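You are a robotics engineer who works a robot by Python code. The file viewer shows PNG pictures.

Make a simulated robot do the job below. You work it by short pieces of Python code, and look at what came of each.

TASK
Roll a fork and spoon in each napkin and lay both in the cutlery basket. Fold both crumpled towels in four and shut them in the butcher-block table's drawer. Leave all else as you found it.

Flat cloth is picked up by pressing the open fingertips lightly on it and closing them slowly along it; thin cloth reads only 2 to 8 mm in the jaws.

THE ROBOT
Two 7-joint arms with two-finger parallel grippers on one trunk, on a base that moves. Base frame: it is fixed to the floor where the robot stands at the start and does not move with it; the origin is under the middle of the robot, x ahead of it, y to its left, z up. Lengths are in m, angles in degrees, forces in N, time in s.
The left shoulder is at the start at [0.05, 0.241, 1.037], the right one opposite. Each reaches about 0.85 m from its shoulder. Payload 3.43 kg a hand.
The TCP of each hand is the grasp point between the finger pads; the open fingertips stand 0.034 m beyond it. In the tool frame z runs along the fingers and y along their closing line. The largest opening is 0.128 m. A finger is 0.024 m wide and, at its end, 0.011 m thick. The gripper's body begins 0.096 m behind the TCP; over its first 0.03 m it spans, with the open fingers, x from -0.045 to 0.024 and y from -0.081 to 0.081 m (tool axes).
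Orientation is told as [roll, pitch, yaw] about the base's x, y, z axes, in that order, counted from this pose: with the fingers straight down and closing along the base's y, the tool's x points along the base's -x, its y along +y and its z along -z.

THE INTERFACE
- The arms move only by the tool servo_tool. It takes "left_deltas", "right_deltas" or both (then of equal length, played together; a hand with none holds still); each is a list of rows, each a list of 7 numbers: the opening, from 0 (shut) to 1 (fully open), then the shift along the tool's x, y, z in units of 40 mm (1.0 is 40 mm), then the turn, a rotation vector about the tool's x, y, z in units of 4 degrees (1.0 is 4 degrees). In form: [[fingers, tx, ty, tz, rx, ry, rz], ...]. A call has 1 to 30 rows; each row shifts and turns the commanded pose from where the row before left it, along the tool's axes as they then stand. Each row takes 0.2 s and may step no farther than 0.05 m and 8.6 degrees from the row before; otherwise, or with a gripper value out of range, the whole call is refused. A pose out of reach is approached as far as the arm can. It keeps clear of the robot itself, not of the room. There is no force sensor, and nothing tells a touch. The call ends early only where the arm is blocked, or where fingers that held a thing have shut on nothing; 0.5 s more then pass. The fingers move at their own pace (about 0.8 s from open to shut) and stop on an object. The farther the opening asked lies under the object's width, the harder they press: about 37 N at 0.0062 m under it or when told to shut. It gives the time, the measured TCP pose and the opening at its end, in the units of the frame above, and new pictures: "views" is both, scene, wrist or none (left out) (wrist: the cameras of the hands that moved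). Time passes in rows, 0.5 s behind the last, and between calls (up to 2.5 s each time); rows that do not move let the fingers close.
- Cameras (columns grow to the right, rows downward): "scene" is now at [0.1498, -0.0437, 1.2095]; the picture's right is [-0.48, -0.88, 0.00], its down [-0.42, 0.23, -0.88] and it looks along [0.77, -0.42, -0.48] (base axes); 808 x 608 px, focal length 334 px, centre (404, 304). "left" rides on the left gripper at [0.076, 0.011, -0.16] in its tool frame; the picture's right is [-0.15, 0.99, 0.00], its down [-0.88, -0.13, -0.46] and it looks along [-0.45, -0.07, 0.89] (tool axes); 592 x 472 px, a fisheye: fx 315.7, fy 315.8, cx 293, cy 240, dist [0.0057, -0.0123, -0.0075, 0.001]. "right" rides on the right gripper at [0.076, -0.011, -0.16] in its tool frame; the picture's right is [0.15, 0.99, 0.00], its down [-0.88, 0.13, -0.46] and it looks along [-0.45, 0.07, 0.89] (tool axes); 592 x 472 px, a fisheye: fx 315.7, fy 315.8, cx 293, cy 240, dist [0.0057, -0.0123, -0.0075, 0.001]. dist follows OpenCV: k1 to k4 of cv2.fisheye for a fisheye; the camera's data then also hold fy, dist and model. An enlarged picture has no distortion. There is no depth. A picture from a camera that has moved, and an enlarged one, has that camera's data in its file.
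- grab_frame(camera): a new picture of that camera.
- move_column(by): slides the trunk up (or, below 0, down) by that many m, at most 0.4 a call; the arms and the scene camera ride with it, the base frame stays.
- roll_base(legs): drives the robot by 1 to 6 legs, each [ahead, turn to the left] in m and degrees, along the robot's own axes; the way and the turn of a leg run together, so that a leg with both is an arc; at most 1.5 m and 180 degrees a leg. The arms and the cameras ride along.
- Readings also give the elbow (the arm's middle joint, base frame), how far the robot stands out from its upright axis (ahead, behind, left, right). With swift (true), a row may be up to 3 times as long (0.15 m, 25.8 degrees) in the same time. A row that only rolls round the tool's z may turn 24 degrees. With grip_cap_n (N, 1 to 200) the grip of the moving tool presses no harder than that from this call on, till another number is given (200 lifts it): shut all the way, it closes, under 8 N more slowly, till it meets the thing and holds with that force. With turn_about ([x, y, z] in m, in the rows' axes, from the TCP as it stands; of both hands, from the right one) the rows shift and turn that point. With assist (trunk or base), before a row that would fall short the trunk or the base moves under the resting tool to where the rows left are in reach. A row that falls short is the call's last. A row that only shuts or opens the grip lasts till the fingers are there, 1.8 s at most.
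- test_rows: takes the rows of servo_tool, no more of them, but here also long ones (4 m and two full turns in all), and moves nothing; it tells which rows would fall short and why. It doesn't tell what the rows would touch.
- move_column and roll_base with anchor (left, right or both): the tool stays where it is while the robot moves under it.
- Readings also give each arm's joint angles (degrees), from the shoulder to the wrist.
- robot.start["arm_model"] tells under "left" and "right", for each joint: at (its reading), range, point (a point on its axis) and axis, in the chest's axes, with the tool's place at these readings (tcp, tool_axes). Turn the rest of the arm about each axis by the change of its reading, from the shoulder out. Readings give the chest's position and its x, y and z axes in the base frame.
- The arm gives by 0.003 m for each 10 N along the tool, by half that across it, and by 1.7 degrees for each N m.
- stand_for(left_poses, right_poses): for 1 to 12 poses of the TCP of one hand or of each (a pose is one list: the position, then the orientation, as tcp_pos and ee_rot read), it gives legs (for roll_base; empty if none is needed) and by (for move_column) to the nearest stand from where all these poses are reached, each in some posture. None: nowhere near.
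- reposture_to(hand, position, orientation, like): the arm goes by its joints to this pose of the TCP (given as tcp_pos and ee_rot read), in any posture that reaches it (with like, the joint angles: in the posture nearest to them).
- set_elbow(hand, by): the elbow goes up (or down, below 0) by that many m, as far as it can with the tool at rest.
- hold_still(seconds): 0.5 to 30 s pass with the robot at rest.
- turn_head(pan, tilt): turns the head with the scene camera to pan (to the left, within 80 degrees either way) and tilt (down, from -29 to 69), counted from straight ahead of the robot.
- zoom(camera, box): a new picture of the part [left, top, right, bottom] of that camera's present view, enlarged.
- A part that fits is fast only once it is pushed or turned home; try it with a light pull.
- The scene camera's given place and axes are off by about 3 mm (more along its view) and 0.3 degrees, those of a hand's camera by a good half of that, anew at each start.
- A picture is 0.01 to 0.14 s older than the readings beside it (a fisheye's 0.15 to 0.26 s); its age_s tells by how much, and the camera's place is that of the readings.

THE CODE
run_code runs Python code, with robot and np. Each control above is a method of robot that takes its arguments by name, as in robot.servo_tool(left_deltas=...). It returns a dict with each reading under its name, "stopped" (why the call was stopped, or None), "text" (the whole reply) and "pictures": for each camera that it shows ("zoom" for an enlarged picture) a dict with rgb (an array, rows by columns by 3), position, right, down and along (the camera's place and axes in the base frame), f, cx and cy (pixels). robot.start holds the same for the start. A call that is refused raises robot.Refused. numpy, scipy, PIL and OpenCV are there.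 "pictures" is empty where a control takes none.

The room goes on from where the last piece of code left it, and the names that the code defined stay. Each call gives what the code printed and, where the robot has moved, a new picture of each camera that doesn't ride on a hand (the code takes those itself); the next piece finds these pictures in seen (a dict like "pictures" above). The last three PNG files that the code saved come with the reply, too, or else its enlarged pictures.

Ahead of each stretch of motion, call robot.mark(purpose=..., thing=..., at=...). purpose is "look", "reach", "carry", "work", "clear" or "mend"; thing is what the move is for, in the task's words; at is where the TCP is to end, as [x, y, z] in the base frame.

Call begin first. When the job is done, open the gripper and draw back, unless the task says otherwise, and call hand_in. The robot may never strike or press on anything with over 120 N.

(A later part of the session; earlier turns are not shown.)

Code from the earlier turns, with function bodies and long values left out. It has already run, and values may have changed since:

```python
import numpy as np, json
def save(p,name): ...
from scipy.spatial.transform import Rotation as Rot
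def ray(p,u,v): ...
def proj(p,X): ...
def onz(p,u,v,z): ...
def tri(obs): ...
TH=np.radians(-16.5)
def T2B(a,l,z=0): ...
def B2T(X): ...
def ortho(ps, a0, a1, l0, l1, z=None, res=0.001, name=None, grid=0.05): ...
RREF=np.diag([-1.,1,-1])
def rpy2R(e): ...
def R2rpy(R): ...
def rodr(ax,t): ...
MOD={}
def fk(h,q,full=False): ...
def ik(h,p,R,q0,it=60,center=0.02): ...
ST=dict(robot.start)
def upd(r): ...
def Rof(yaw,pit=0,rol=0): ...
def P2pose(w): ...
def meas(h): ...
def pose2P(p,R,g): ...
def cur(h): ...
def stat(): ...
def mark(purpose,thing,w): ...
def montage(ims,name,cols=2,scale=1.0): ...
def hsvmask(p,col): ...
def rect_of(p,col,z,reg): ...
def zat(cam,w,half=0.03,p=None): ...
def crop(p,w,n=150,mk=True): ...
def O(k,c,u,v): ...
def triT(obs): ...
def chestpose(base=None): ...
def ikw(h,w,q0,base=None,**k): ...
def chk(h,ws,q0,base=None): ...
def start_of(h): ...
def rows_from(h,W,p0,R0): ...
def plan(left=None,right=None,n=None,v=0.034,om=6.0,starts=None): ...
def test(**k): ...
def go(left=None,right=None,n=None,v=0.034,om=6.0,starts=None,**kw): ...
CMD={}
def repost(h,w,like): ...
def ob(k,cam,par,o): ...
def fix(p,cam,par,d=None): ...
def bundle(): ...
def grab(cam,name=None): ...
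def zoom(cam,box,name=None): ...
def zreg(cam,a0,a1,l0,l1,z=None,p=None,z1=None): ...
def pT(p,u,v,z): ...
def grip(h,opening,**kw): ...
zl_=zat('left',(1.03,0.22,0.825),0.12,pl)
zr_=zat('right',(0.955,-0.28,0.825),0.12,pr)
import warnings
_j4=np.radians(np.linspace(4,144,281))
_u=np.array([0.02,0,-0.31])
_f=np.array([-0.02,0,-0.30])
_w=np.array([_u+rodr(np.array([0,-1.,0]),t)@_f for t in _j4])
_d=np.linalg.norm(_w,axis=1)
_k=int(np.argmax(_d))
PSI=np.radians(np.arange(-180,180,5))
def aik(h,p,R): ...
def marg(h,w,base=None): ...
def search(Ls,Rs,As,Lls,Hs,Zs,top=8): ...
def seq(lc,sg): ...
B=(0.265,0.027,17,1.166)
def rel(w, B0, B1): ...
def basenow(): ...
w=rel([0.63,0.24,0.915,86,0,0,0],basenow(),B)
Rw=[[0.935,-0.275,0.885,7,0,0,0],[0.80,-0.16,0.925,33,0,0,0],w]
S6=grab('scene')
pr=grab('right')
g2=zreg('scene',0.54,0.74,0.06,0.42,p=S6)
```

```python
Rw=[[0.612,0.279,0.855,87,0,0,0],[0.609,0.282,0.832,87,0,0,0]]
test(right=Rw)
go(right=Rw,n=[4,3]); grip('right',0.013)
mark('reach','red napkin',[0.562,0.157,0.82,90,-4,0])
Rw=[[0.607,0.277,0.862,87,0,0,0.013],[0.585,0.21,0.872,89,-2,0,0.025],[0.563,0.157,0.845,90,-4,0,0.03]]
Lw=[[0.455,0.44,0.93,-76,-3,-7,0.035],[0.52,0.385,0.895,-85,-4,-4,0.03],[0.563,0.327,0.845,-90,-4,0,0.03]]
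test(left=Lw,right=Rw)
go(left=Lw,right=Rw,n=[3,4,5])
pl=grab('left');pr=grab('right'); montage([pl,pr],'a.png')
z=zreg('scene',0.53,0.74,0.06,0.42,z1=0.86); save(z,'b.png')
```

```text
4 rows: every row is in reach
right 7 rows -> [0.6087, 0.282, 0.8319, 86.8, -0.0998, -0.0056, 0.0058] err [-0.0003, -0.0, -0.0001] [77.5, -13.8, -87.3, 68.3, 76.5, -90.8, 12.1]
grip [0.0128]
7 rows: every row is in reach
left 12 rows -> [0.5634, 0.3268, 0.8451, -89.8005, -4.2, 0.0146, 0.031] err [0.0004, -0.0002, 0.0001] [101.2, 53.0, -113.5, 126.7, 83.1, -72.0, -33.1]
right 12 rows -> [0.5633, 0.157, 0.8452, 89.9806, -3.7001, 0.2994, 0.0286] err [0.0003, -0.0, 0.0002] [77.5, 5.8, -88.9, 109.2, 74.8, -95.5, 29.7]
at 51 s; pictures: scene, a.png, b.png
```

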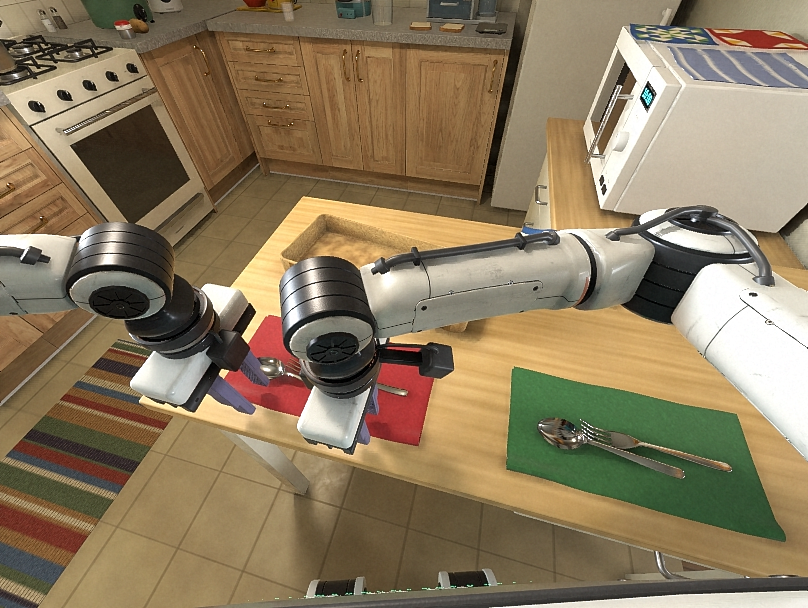

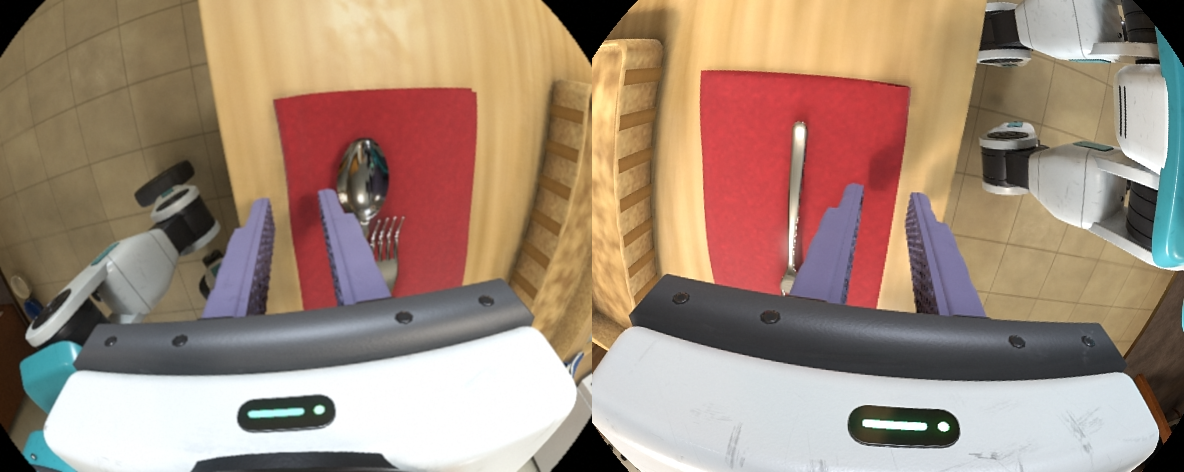

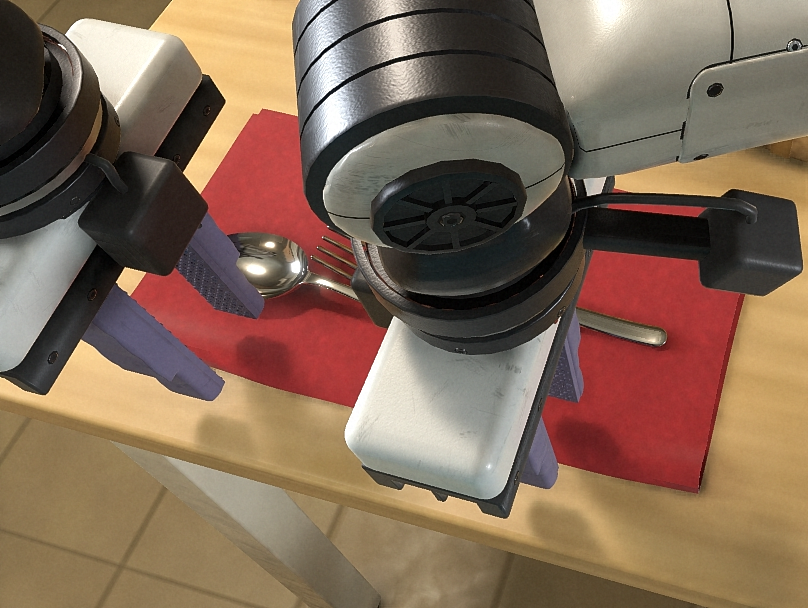

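```python
print('edge L',pT(pl,286,170,0.825),pT(pl,293,230,0.825),'bowl near',pT(pl,336,180,0.838),'edge R',pT(pr,898-592,180,0.823),pT(pr,889-592,245,0.823))
go(left=[[0.5625,0.327,0.8195,-90,-4,0,0.03]],right=[[0.562,0.157,0.8195,90,-4,0,0.03]],n=[5])
def wz(name='a.png',box=[190,90,400,300]):
    global pl,pr,zl_,zr_
    pl=grab('left');pr=grab('right'); zl_=zoom('left',box);zr_=zoom('right',box); montage([zl_,zr_],name)
wz()
z=zreg('scene',0.53,0.66,0.1,0.40,z1=0.86); save(z,'b.png')
```

```text
edge L [0.5619 0.3522 0.825 ] [0.5601 0.3055 0.825 ] bowl near [0.5942 0.3433 0.838 ] edge R [0.5571 0.1446 0.823 ] [0.5555 0.1963 0.823 ]
left 5 rows -> [0.562, 0.3272, 0.8218, -90.2128, -3.8007, 0.1863, 0.031] err [-0.0005, 0.0002, 0.0023] [97.9, 52.1, -114.9, 125.4, 79.7, -70.1, -32.9]
right 5 rows -> [0.5626, 0.1567, 0.822, 90.0, -4.2, -0.0, 0.0284] err [0.0006, -0.0003, 0.0025] [75.4, 5.5, -91.6, 108.2, 71.7, -93.9, 29.6]
at 52 s; pictures: scene, a.png, b.png
```

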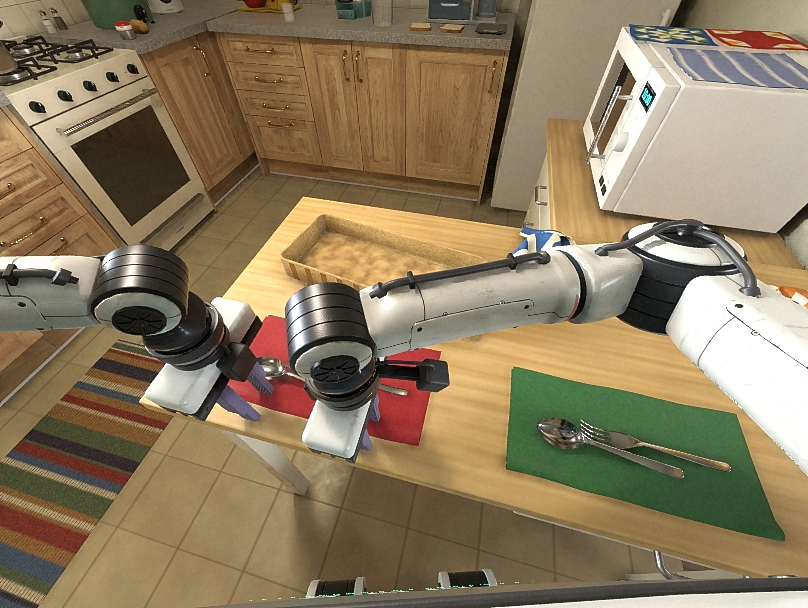

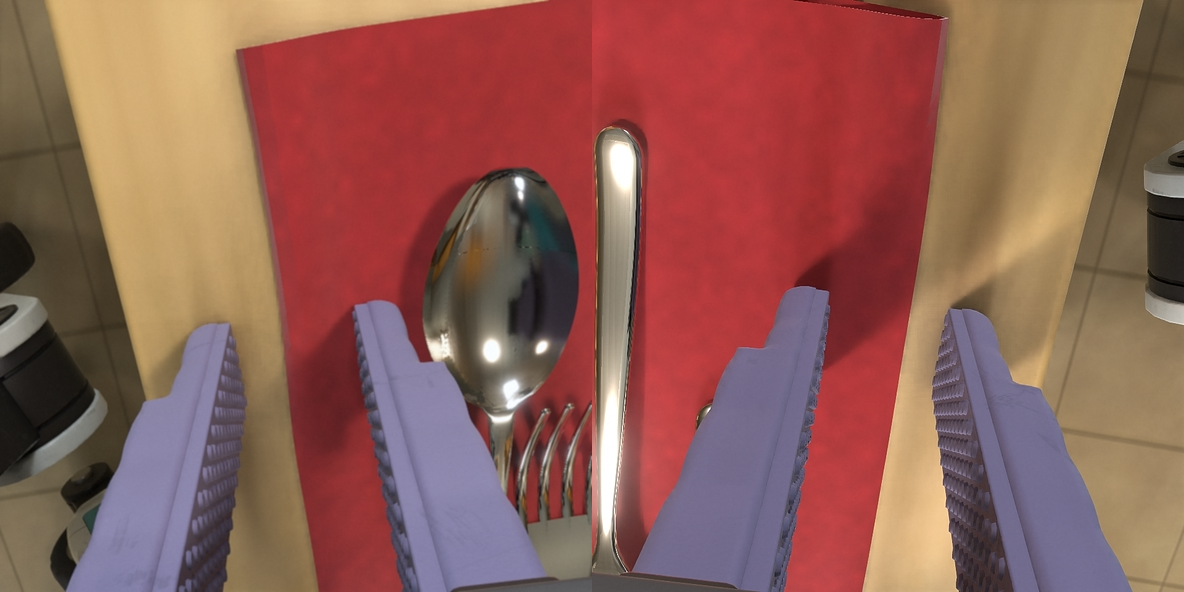

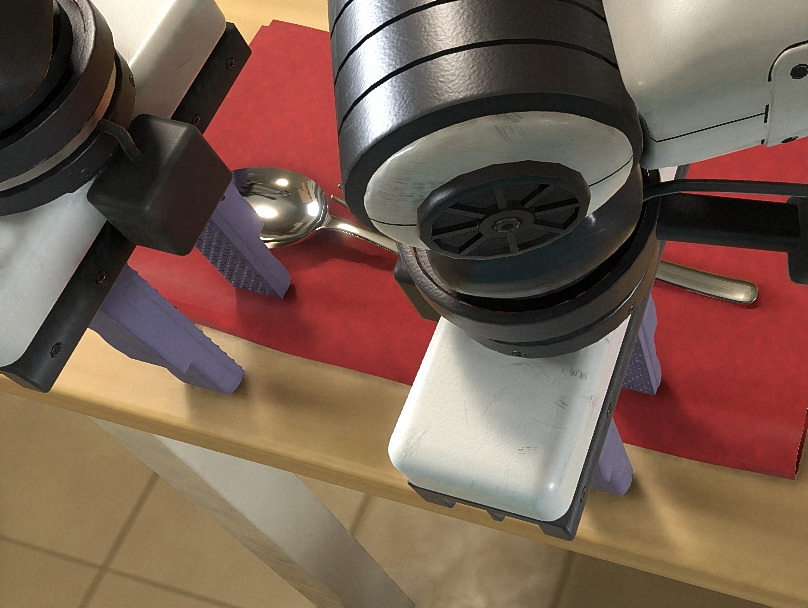

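```python
ZT=0.820
mark('work','red napkin',[0.571,0.157,0.821,90,-3,0])
go(left=[[0.571,0.327,0.8205,-90,-3,0,0.0]],right=[[0.571,0.157,0.8205,90,-3,0,0.0]],n=[7])
grip(['left','right'],0)
wz()
z=zreg('scene',0.53,0.66,0.1,0.40,z1=0.86); save(z,'b.png')
```

```text
left 7 rows -> [0.5703, 0.3267, 0.8212, -89.9948, -3.0, -0.0999, 0.002] err [-0.0007, -0.0003, 0.0007] [97.6, 50.7, -114.2, 122.8, 81.5, -70.2, -34.3]
right 7 rows -> [0.5692, 0.158, 0.8213, 90.1997, -3.0, 0.0105, 0.0016] err [-0.0018, 0.001, 0.0008] [75.4, 6.3, -90.9, 106.7, 72.7, -93.1, 27.1]
grip [0.002, 0.0016]
at 54 s; pictures: scene, a.png, b.png
```

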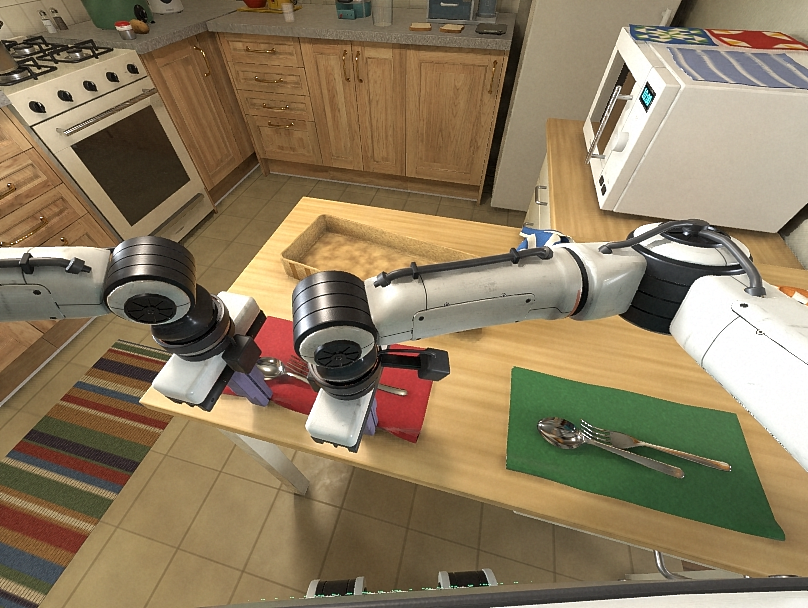

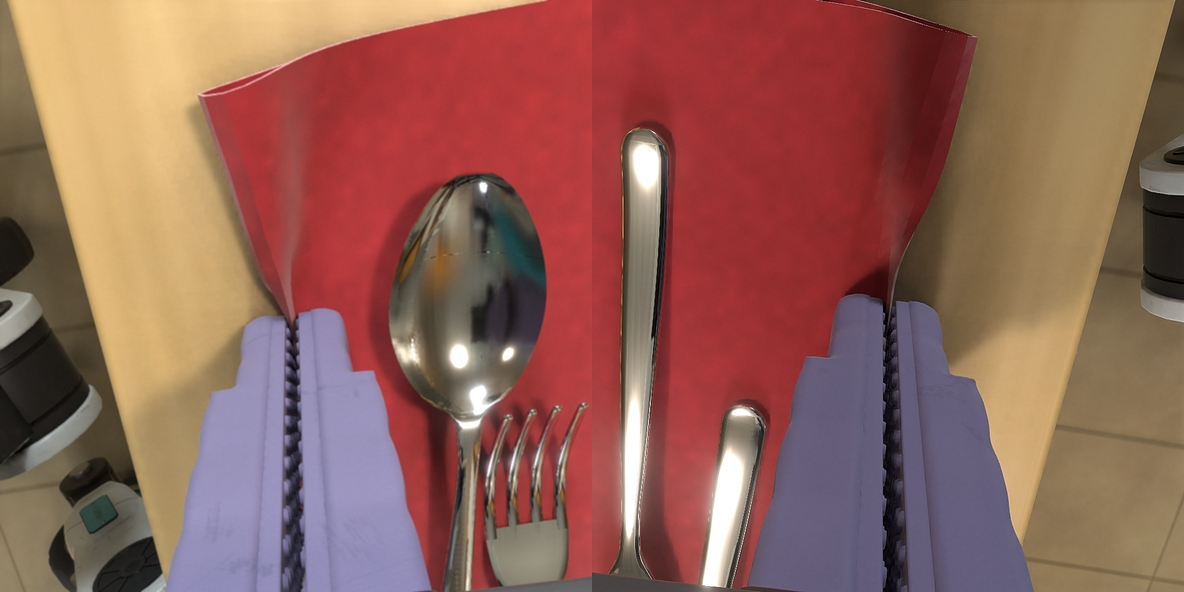

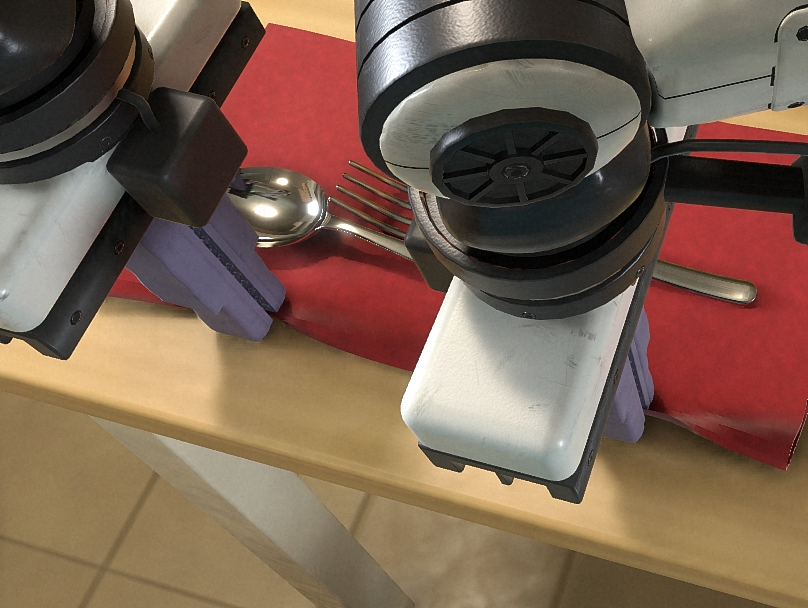

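```python
Lw=[[0.578,0.327,0.841,-90,2,0,0],[0.596,0.327,0.856,-90,14,0,0],[0.617,0.327,0.859,-90,30,0,0],[0.635,0.327,0.853,-90,45,0,0]]
Rw=[[0.578,0.157,0.841,90,2,0,0],[0.597,0.157,0.854,90,14,0,0],[0.619,0.157,0.853,90,30,0,0],[0.638,0.157,0.842,90,45,0,0]]
test(left=Lw,right=Rw,n=[4,4,4,4])
```

```text
16 rows: every row is in reach
at 54 s; pictures: scene
```

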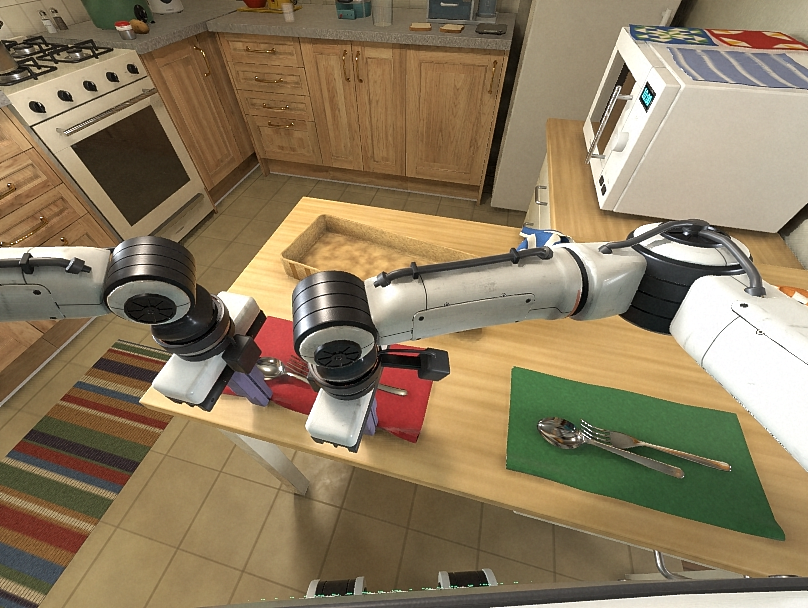

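```python
Lw[2][4]=Rw[2][4]=27;Lw[3][4]=Rw[3][4]=40
mark('work','red napkin',Rw[-1])
go(left=Lw,right=Rw,n=[4,4,4,4])
wz(box=[170,50,420,300])
z=zreg('scene',0.55,0.72,0.06,0.42,z1=0.86); save(z,'b.png')
```

```text
left 16 rows -> [0.636, 0.3272, 0.8504, -89.9234, 40.0, -0.0643, 0.002] err [0.001, 0.0002, -0.0026] [86.9, 9.7, -111.1, 45.0, 115.0, -111.0, -72.7]
right 16 rows -> [0.6393, 0.1562, 0.838, 89.9234, 40.0, 0.0643, 0.0016] err [0.0013, -0.0008, -0.004] [70.4, 3.7, -76.7, 52.8, 104.1, -104.0, -21.7]
at 58 s; pictures: scene, a.png, b.png
```

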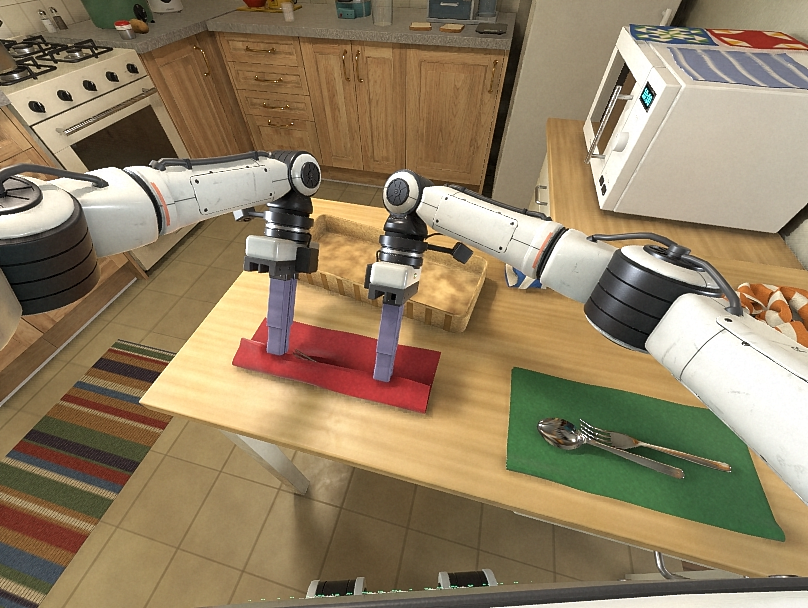

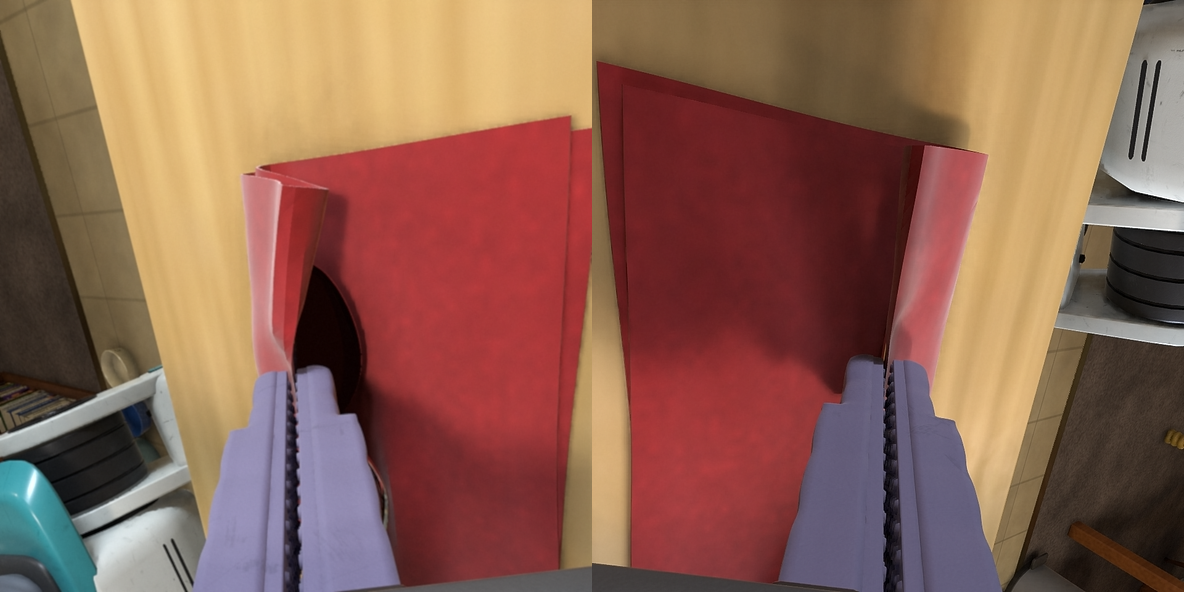

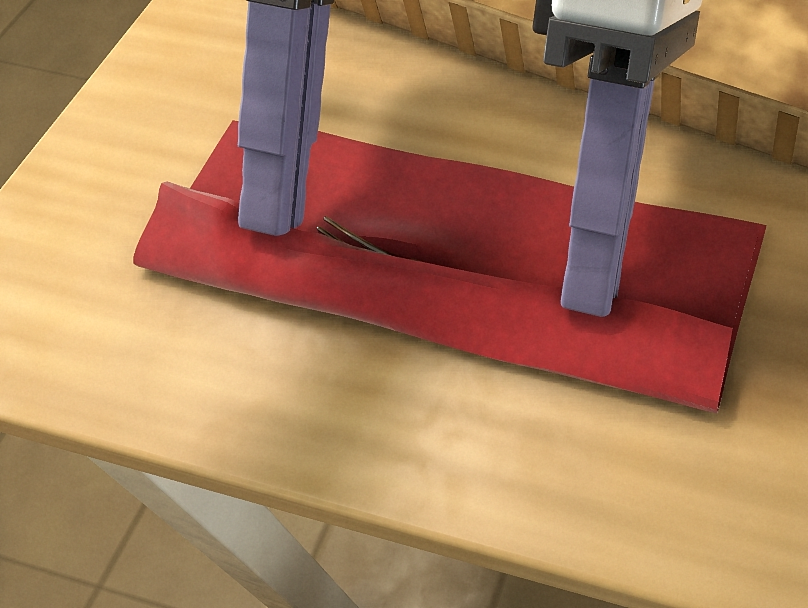

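```python
S7=grab('scene'); z1=zreg('scene',0.59,0.70,0.22,0.34,z1=0.85,p=S7); save(z1,'a.png')
o1=ortho([z],0.56,0.76,0.05,0.43,z=0.83,res=0.0004,grid=0.02)
o2=ortho([pl,zl_],0.56,0.76,0.28,0.43,z=0.83,res=0.0004,grid=0.02); o3=ortho([pr,zr_],0.56,0.76,0.05,0.28,z=0.83,res=0.0004,grid=0.02)
montage([o1,np.hstack([o2,o3])],'b.png',cols=1)
```

```text
at 58 s; pictures: a.png, b.png
```

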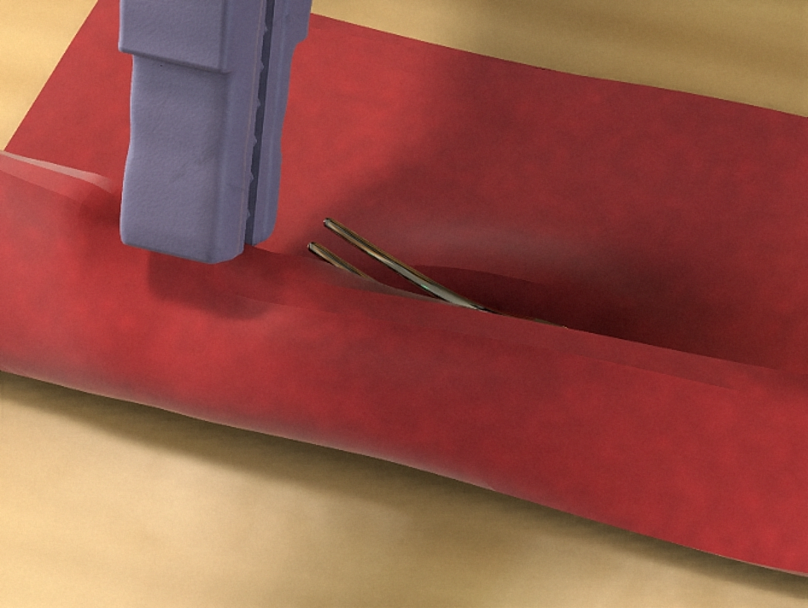

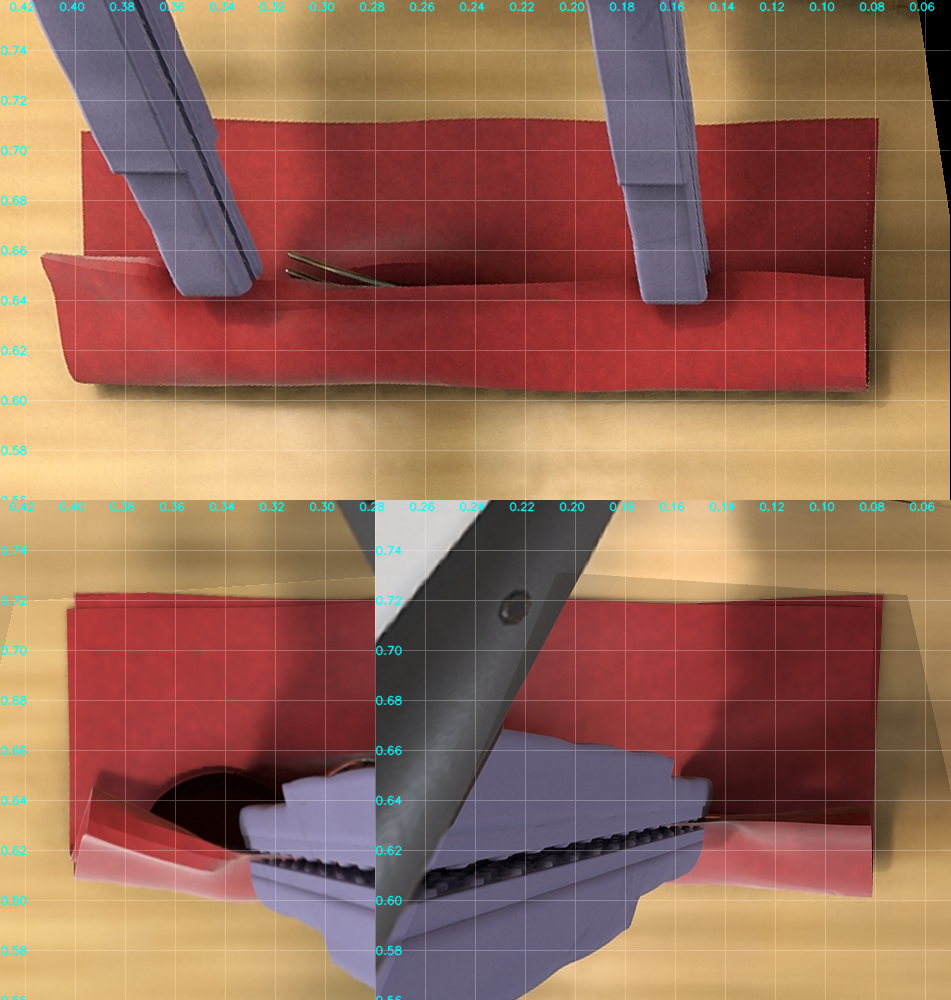

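```python
go(left=[[0.648,0.327,0.848,-90,40,0,0]],right=[[0.650,0.157,0.835,90,36,0,0]],n=[3])
grip(['left','right'],0.012)
wz(box=[170,50,420,300])
z=zreg('scene',0.55,0.72,0.06,0.42,z1=0.86); save(z,'b.png')
```

```text
left 3 rows -> [0.6473, 0.3271, 0.8473, -89.9233, 39.9, -0.0641, 0.002] err [-0.0007, 0.0001, -0.0007] [85.6, 6.1, -111.3, 37.7, 114.0, -112.3, -76.3]
right 3 rows -> [0.6504, 0.1568, 0.8348, 89.6831, 36.2011, -0.2637, 0.0016] err [0.0004, -0.0002, -0.0002] [71.3, 4.1, -77.3, 54.2, 101.7, -102.6, -21.0]
grip [0.0119, 0.0117]
at 60 s; pictures: scene, a.png, b.png
```

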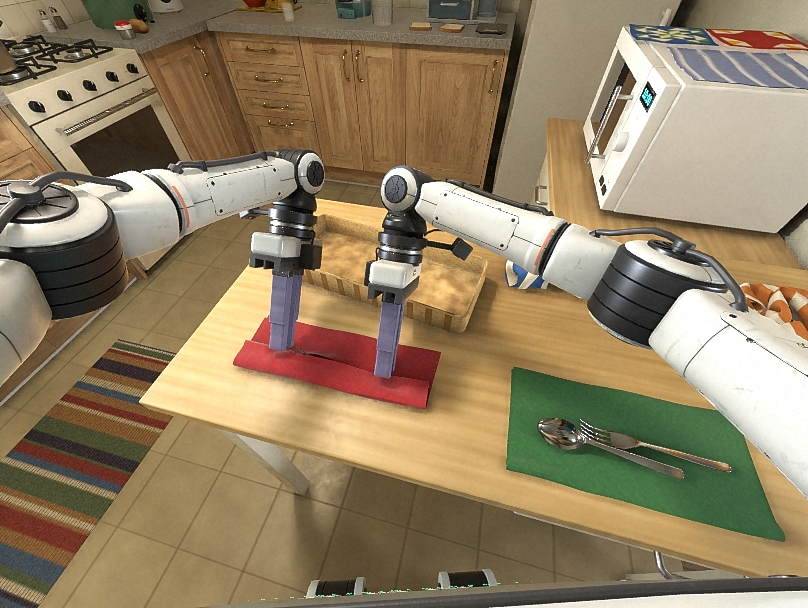

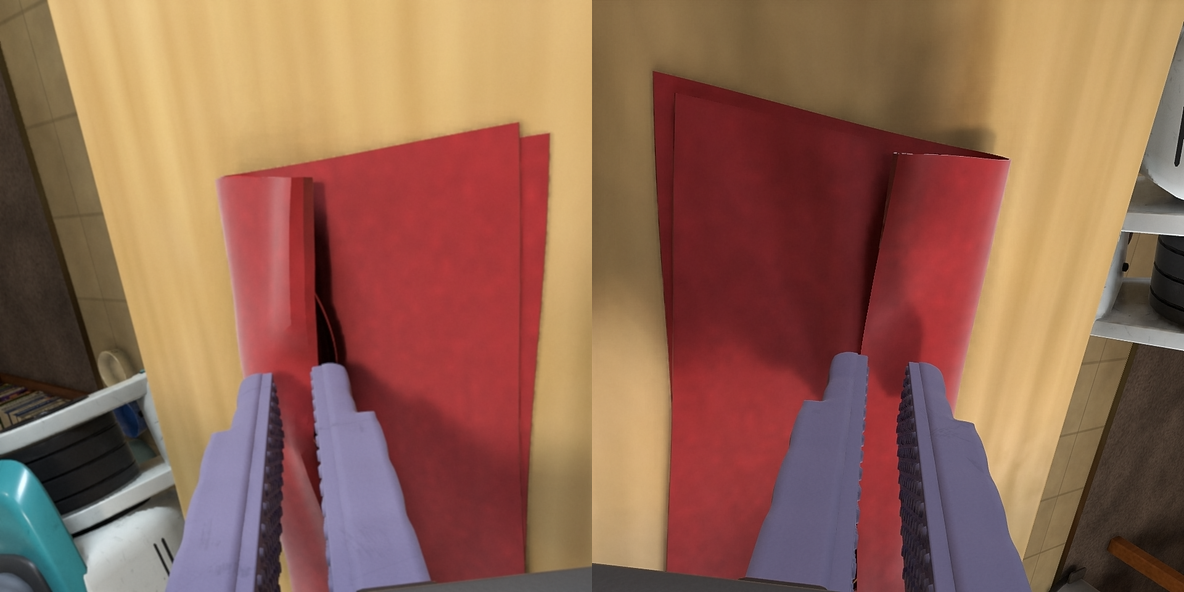

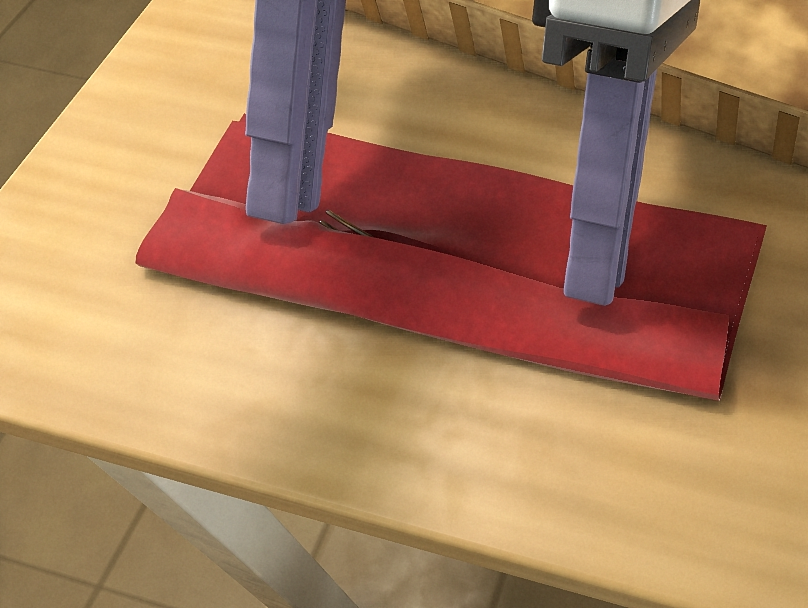

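```python
mark('reach','red napkin',[0.71,0.157,0.82,90,3,0])
Lw=[[0.672,0.327,0.862,-90,28,0,0.02],[0.708,0.327,0.85,-90,3,0,0.036]]
Rw=[[0.674,0.157,0.853,90,26,0,0.02],[0.708,0.157,0.85,90,3,0,0.036]]
go(left=Lw,right=Rw,n=[3,5])
wz(box=[120,50,400,330])
z=zreg('scene',0.58,0.73,0.06,0.42,z1=0.86); save(z,'b.png')
o1=ortho([z],0.58,0.74,0.05,0.43,z=0.83,res=0.0004,grid=0.02)
o2=ortho([pl,zl_],0.58,0.74,0.24,0.43,z=0.83,res=0.0004,grid=0.02); o3=ortho([pr,zr_],0.58,0.74,0.05,0.24,z=0.83,res=0.0004,grid=0.02)
montage([o1,np.hstack([o2,o3])],'c.png',cols=1)
```

```text
left 8 rows -> [0.7086, 0.3275, 0.8509, -90.3153, 3.0016, -0.2839, 0.0358] err [0.0006, 0.0005, 0.0009] [98.2, 28.3, -110.9, 82.6, 101.7, -76.6, -56.4]
right 8 rows -> [0.7076, 0.1577, 0.8509, 90.3269, 2.6032, 0.5858, 0.0356] err [-0.0004, 0.0007, 0.0009] [79.7, 11.6, -84.3, 82.9, 82.2, -91.8, -2.5]
at 62 s; pictures: scene, a.png, b.png, c.png
```

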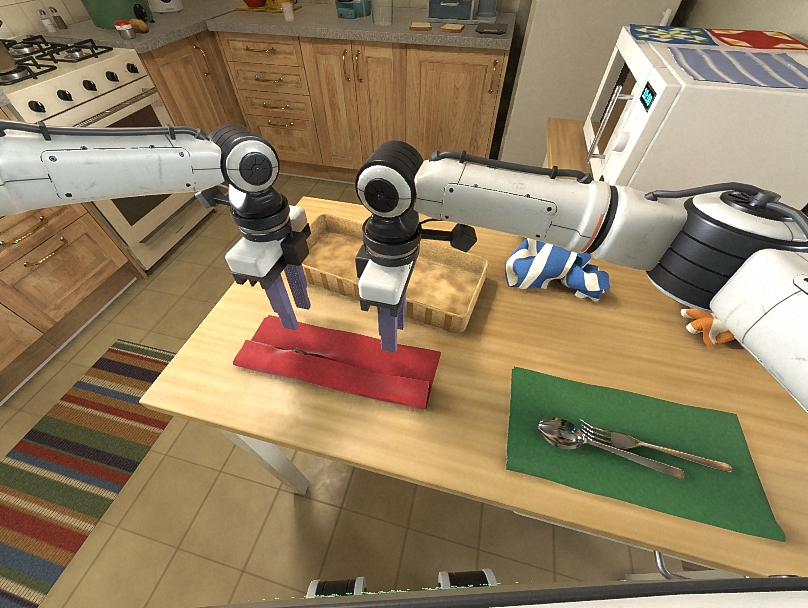

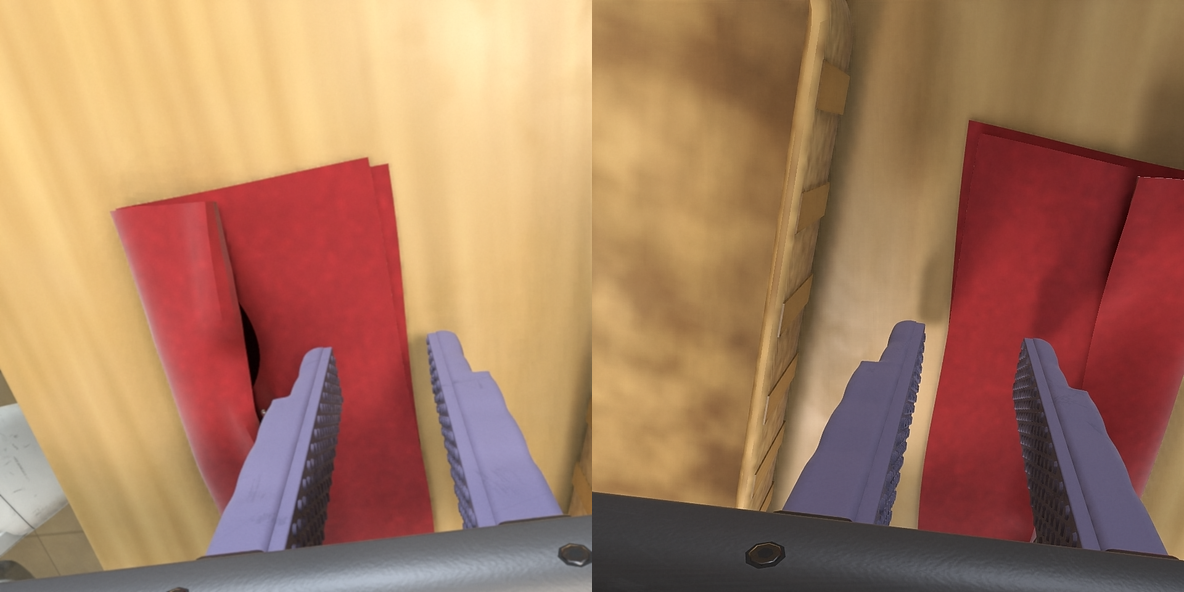

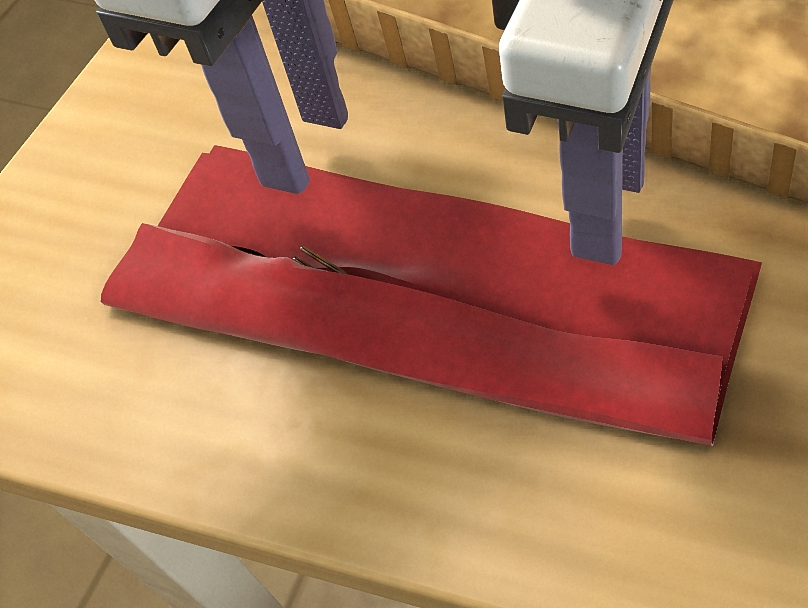

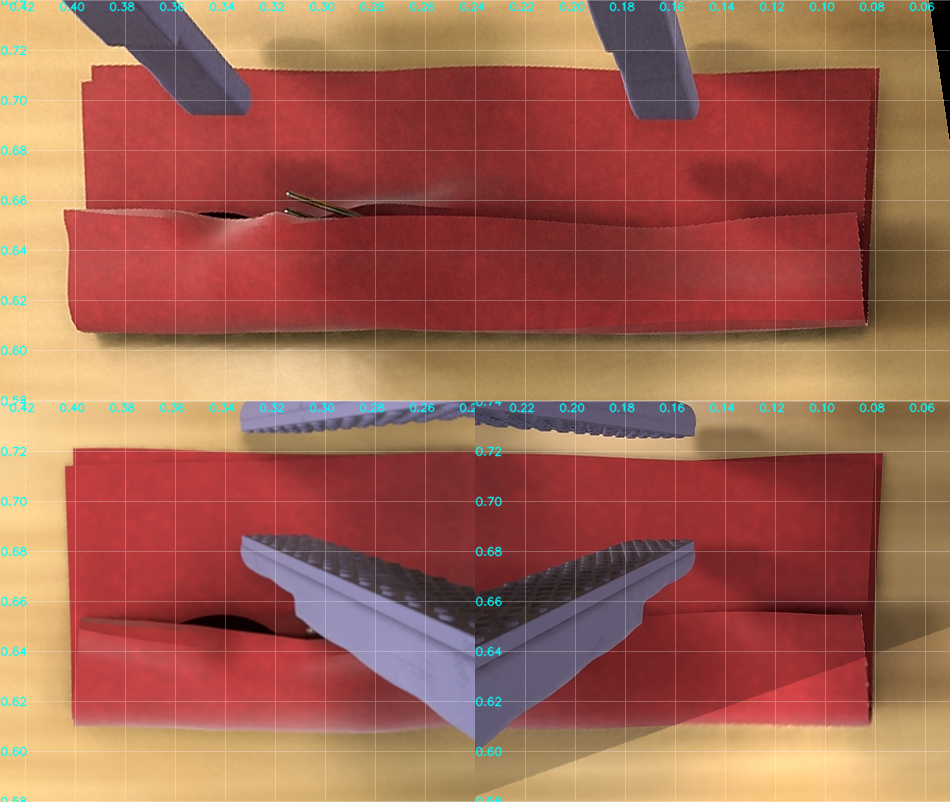

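```python
def keep(*hs): return {h:CMD[h].copy() for h in (hs or ('left','right'))}
go(left=[[0.7125,0.327,0.8195,-90,2,0,0.03]],right=[[0.711,0.157,0.8195,90,2,0,0.03]],n=[5])
mark('work','red napkin',[0.704,0.157,0.82,90,2,0])
go(left=[[0.7045,0.327,0.8190,-90,2,0,0.0]],right=[[0.703,0.157,0.8190,90,2,0,0.0]],n=[7],starts=keep())
grip(['left','right'],0)
wz(box=[170,50,420,300])
z=zreg('scene',0.58,0.73,0.06,0.42,z1=0.86); save(z,'b.png')
```

```text
left 5 rows -> [0.7121, 0.327, 0.8209, -89.9001, 1.9, -0.0033, 0.0299] err [-0.0004, 0.0, 0.0014] [94.9, 27.8, -111.6, 81.9, 98.6, -73.2, -55.3]
right 5 rows -> [0.7104, 0.1565, 0.8213, 89.6802, 2.3027, -0.4876, 0.0295] err [-0.0006, -0.0005, 0.0018] [77.2, 10.7, -86.1, 80.5, 79.7, -89.9, -3.1]
left 7 rows -> [0.7055, 0.3254, 0.8215, -89.9967, 1.9, 0.0999, 0.002] err [0.001, -0.0016, 0.0025] [95.2, 28.6, -111.6, 84.0, 98.0, -73.2, -54.1]
right 7 rows -> [0.7037, 0.1581, 0.8214, 90.1034, 2.0002, 0.0964, 0.0023] err [0.0007, 0.0011, 0.0024] [76.9, 11.0, -86.1, 82.5, 79.2, -89.6, -2.0]
grip [0.002, 0.0023]
at 66 s; pictures: scene, a.png, b.png
```

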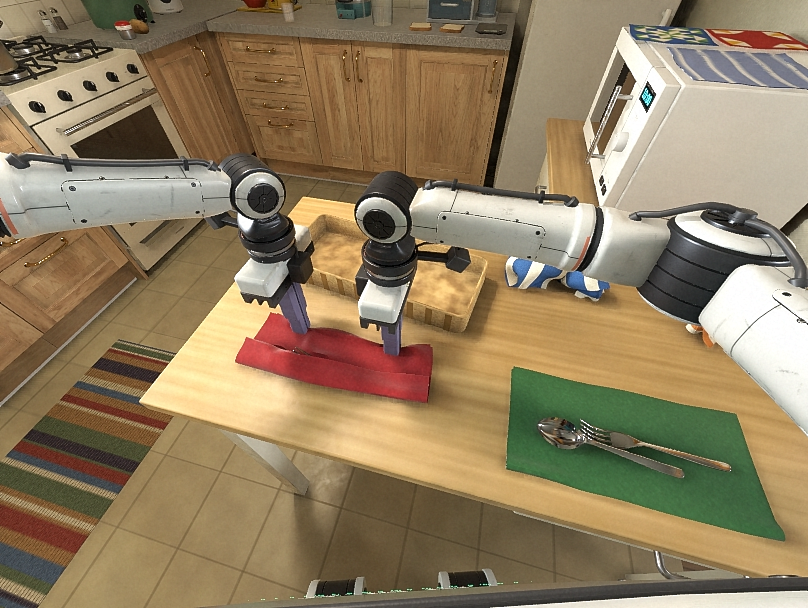

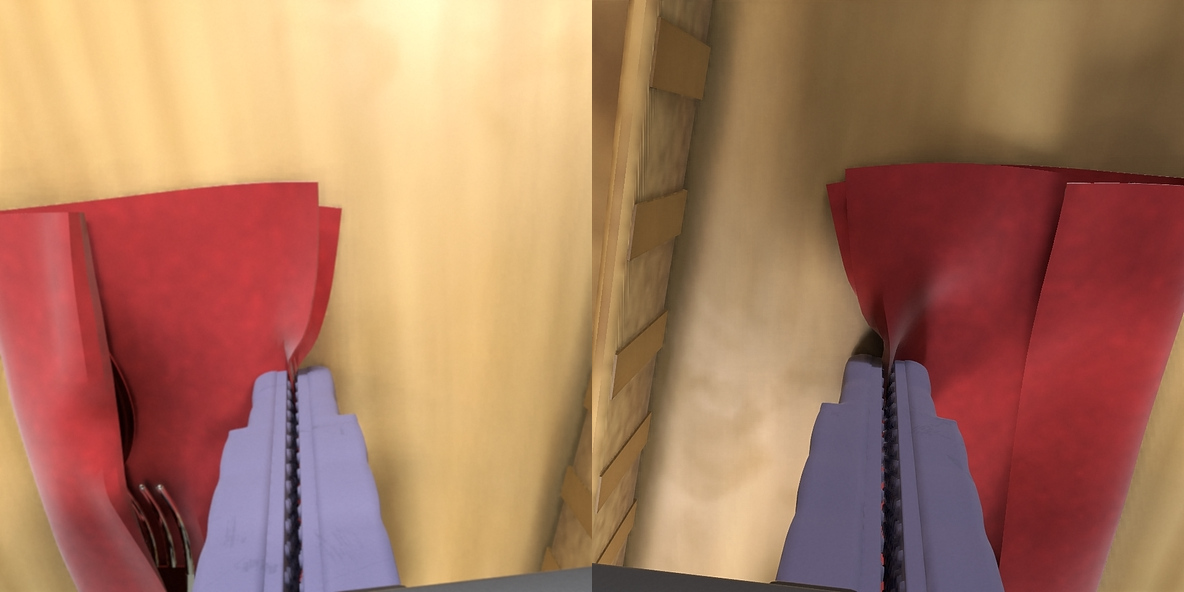

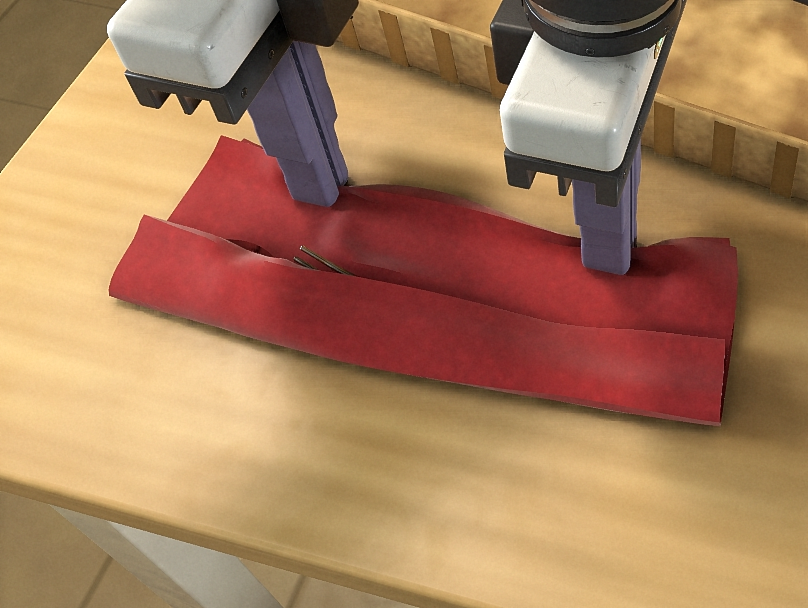

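```python
Lw=[[0.697,0.326,0.841,-90,0,0,0],[0.678,0.327,0.857,-90,-10,0,0],[0.654,0.328,0.861,-90,-22,0,0],[0.632,0.328,0.857,-90,-35,0,0]]
Rw=[[0.696,0.158,0.841,90,0,0,0],[0.677,0.157,0.856,90,-10,0,0],[0.65,0.156,0.857,90,-22,2,0],[0.624,0.156,0.848,90,-35,4,0]]
test(left=Lw+[[0.60,0.328,0.845,-90,-40,0,0]],right=Rw+[[0.595,0.156,0.835,90,-40,8,0]],n=[4,4,4,4,3])
print(marg('left',Lw[-1]),marg('right',Rw[-1]))
```

```text
19 rows: left hand would fall short: row 19 (row 19: joint 4 at its end (1 is at the shoulder); short by 0.004 m and 0.0 degrees; the last pose is in reach with the trunk moved by 0.05 m; with assist the robot looks for a place from which the rows are in reach)
(np.float64(6.087285718231726), array([ 23.06118598,  50.89888497, -37.47014236, 137.91271428,
        34.90925961, -84.77527298, -47.72783202])) (np.float64(2.212912181279472), array([  92.32659062,   -3.82158891, -110.56075802,  116.87434933,
         56.91681374,  -95.09164628,   50.74042191]))
at 66 s; pictures: scene
```

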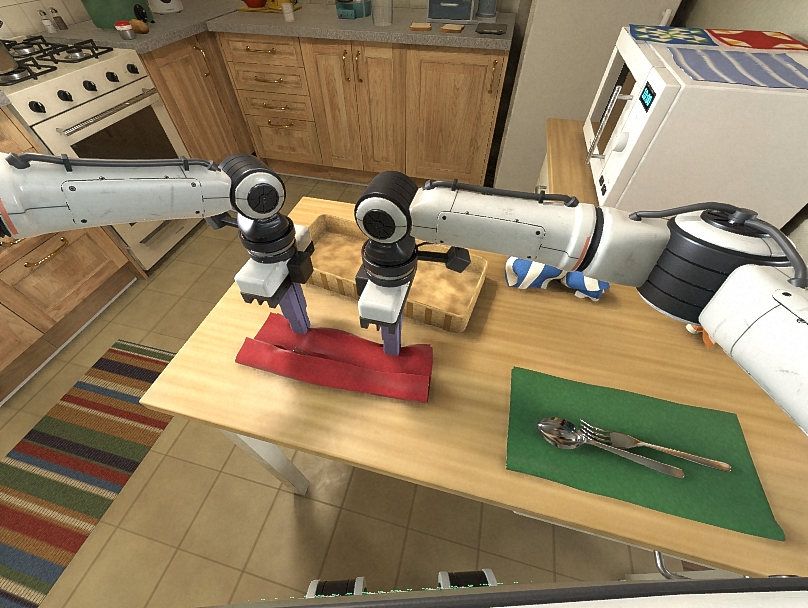

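```python
Lw=[[0.697,0.326,0.841,-90,0,0,0],[0.678,0.327,0.857,-90,-9,0,0],[0.654,0.328,0.861,-90,-20,0,0],[0.632,0.328,0.856,-90,-30,0,0]]
Rw=[[0.696,0.158,0.841,90,0,0,0],[0.677,0.157,0.856,90,-9,0,0],[0.65,0.156,0.857,90,-20,0,0],[0.626,0.156,0.847,90,-28,0,0]]
mark('work','red napkin',Rw[-1])
go(left=Lw,right=Rw,n=[4,4,4,4],starts=keep())
wz(box=[170,50,420,300]); montage([pl,pr],'c.png')
z=zreg('scene',0.58,0.73,0.06,0.42,z1=0.86); save(z,'b.png')
```

```text
left 16 rows -> [0.6316, 0.3257, 0.8561, -89.9131, -29.7, 0.0495, 0.002] err [-0.0004, -0.0023, 0.0001] [100.5, 57.5, -119.4, 135.0, 49.2, -59.7, -16.6]
right 16 rows -> [0.626, 0.1571, 0.8471, 90.0, -27.9, 0.0, 0.0023] err [0.0, 0.0011, 0.0001] [84.2, 0.2, -100.9, 111.7, 59.1, -100.2, 39.4]
at 69 s; pictures: scene, a.png, c.png, b.png
```

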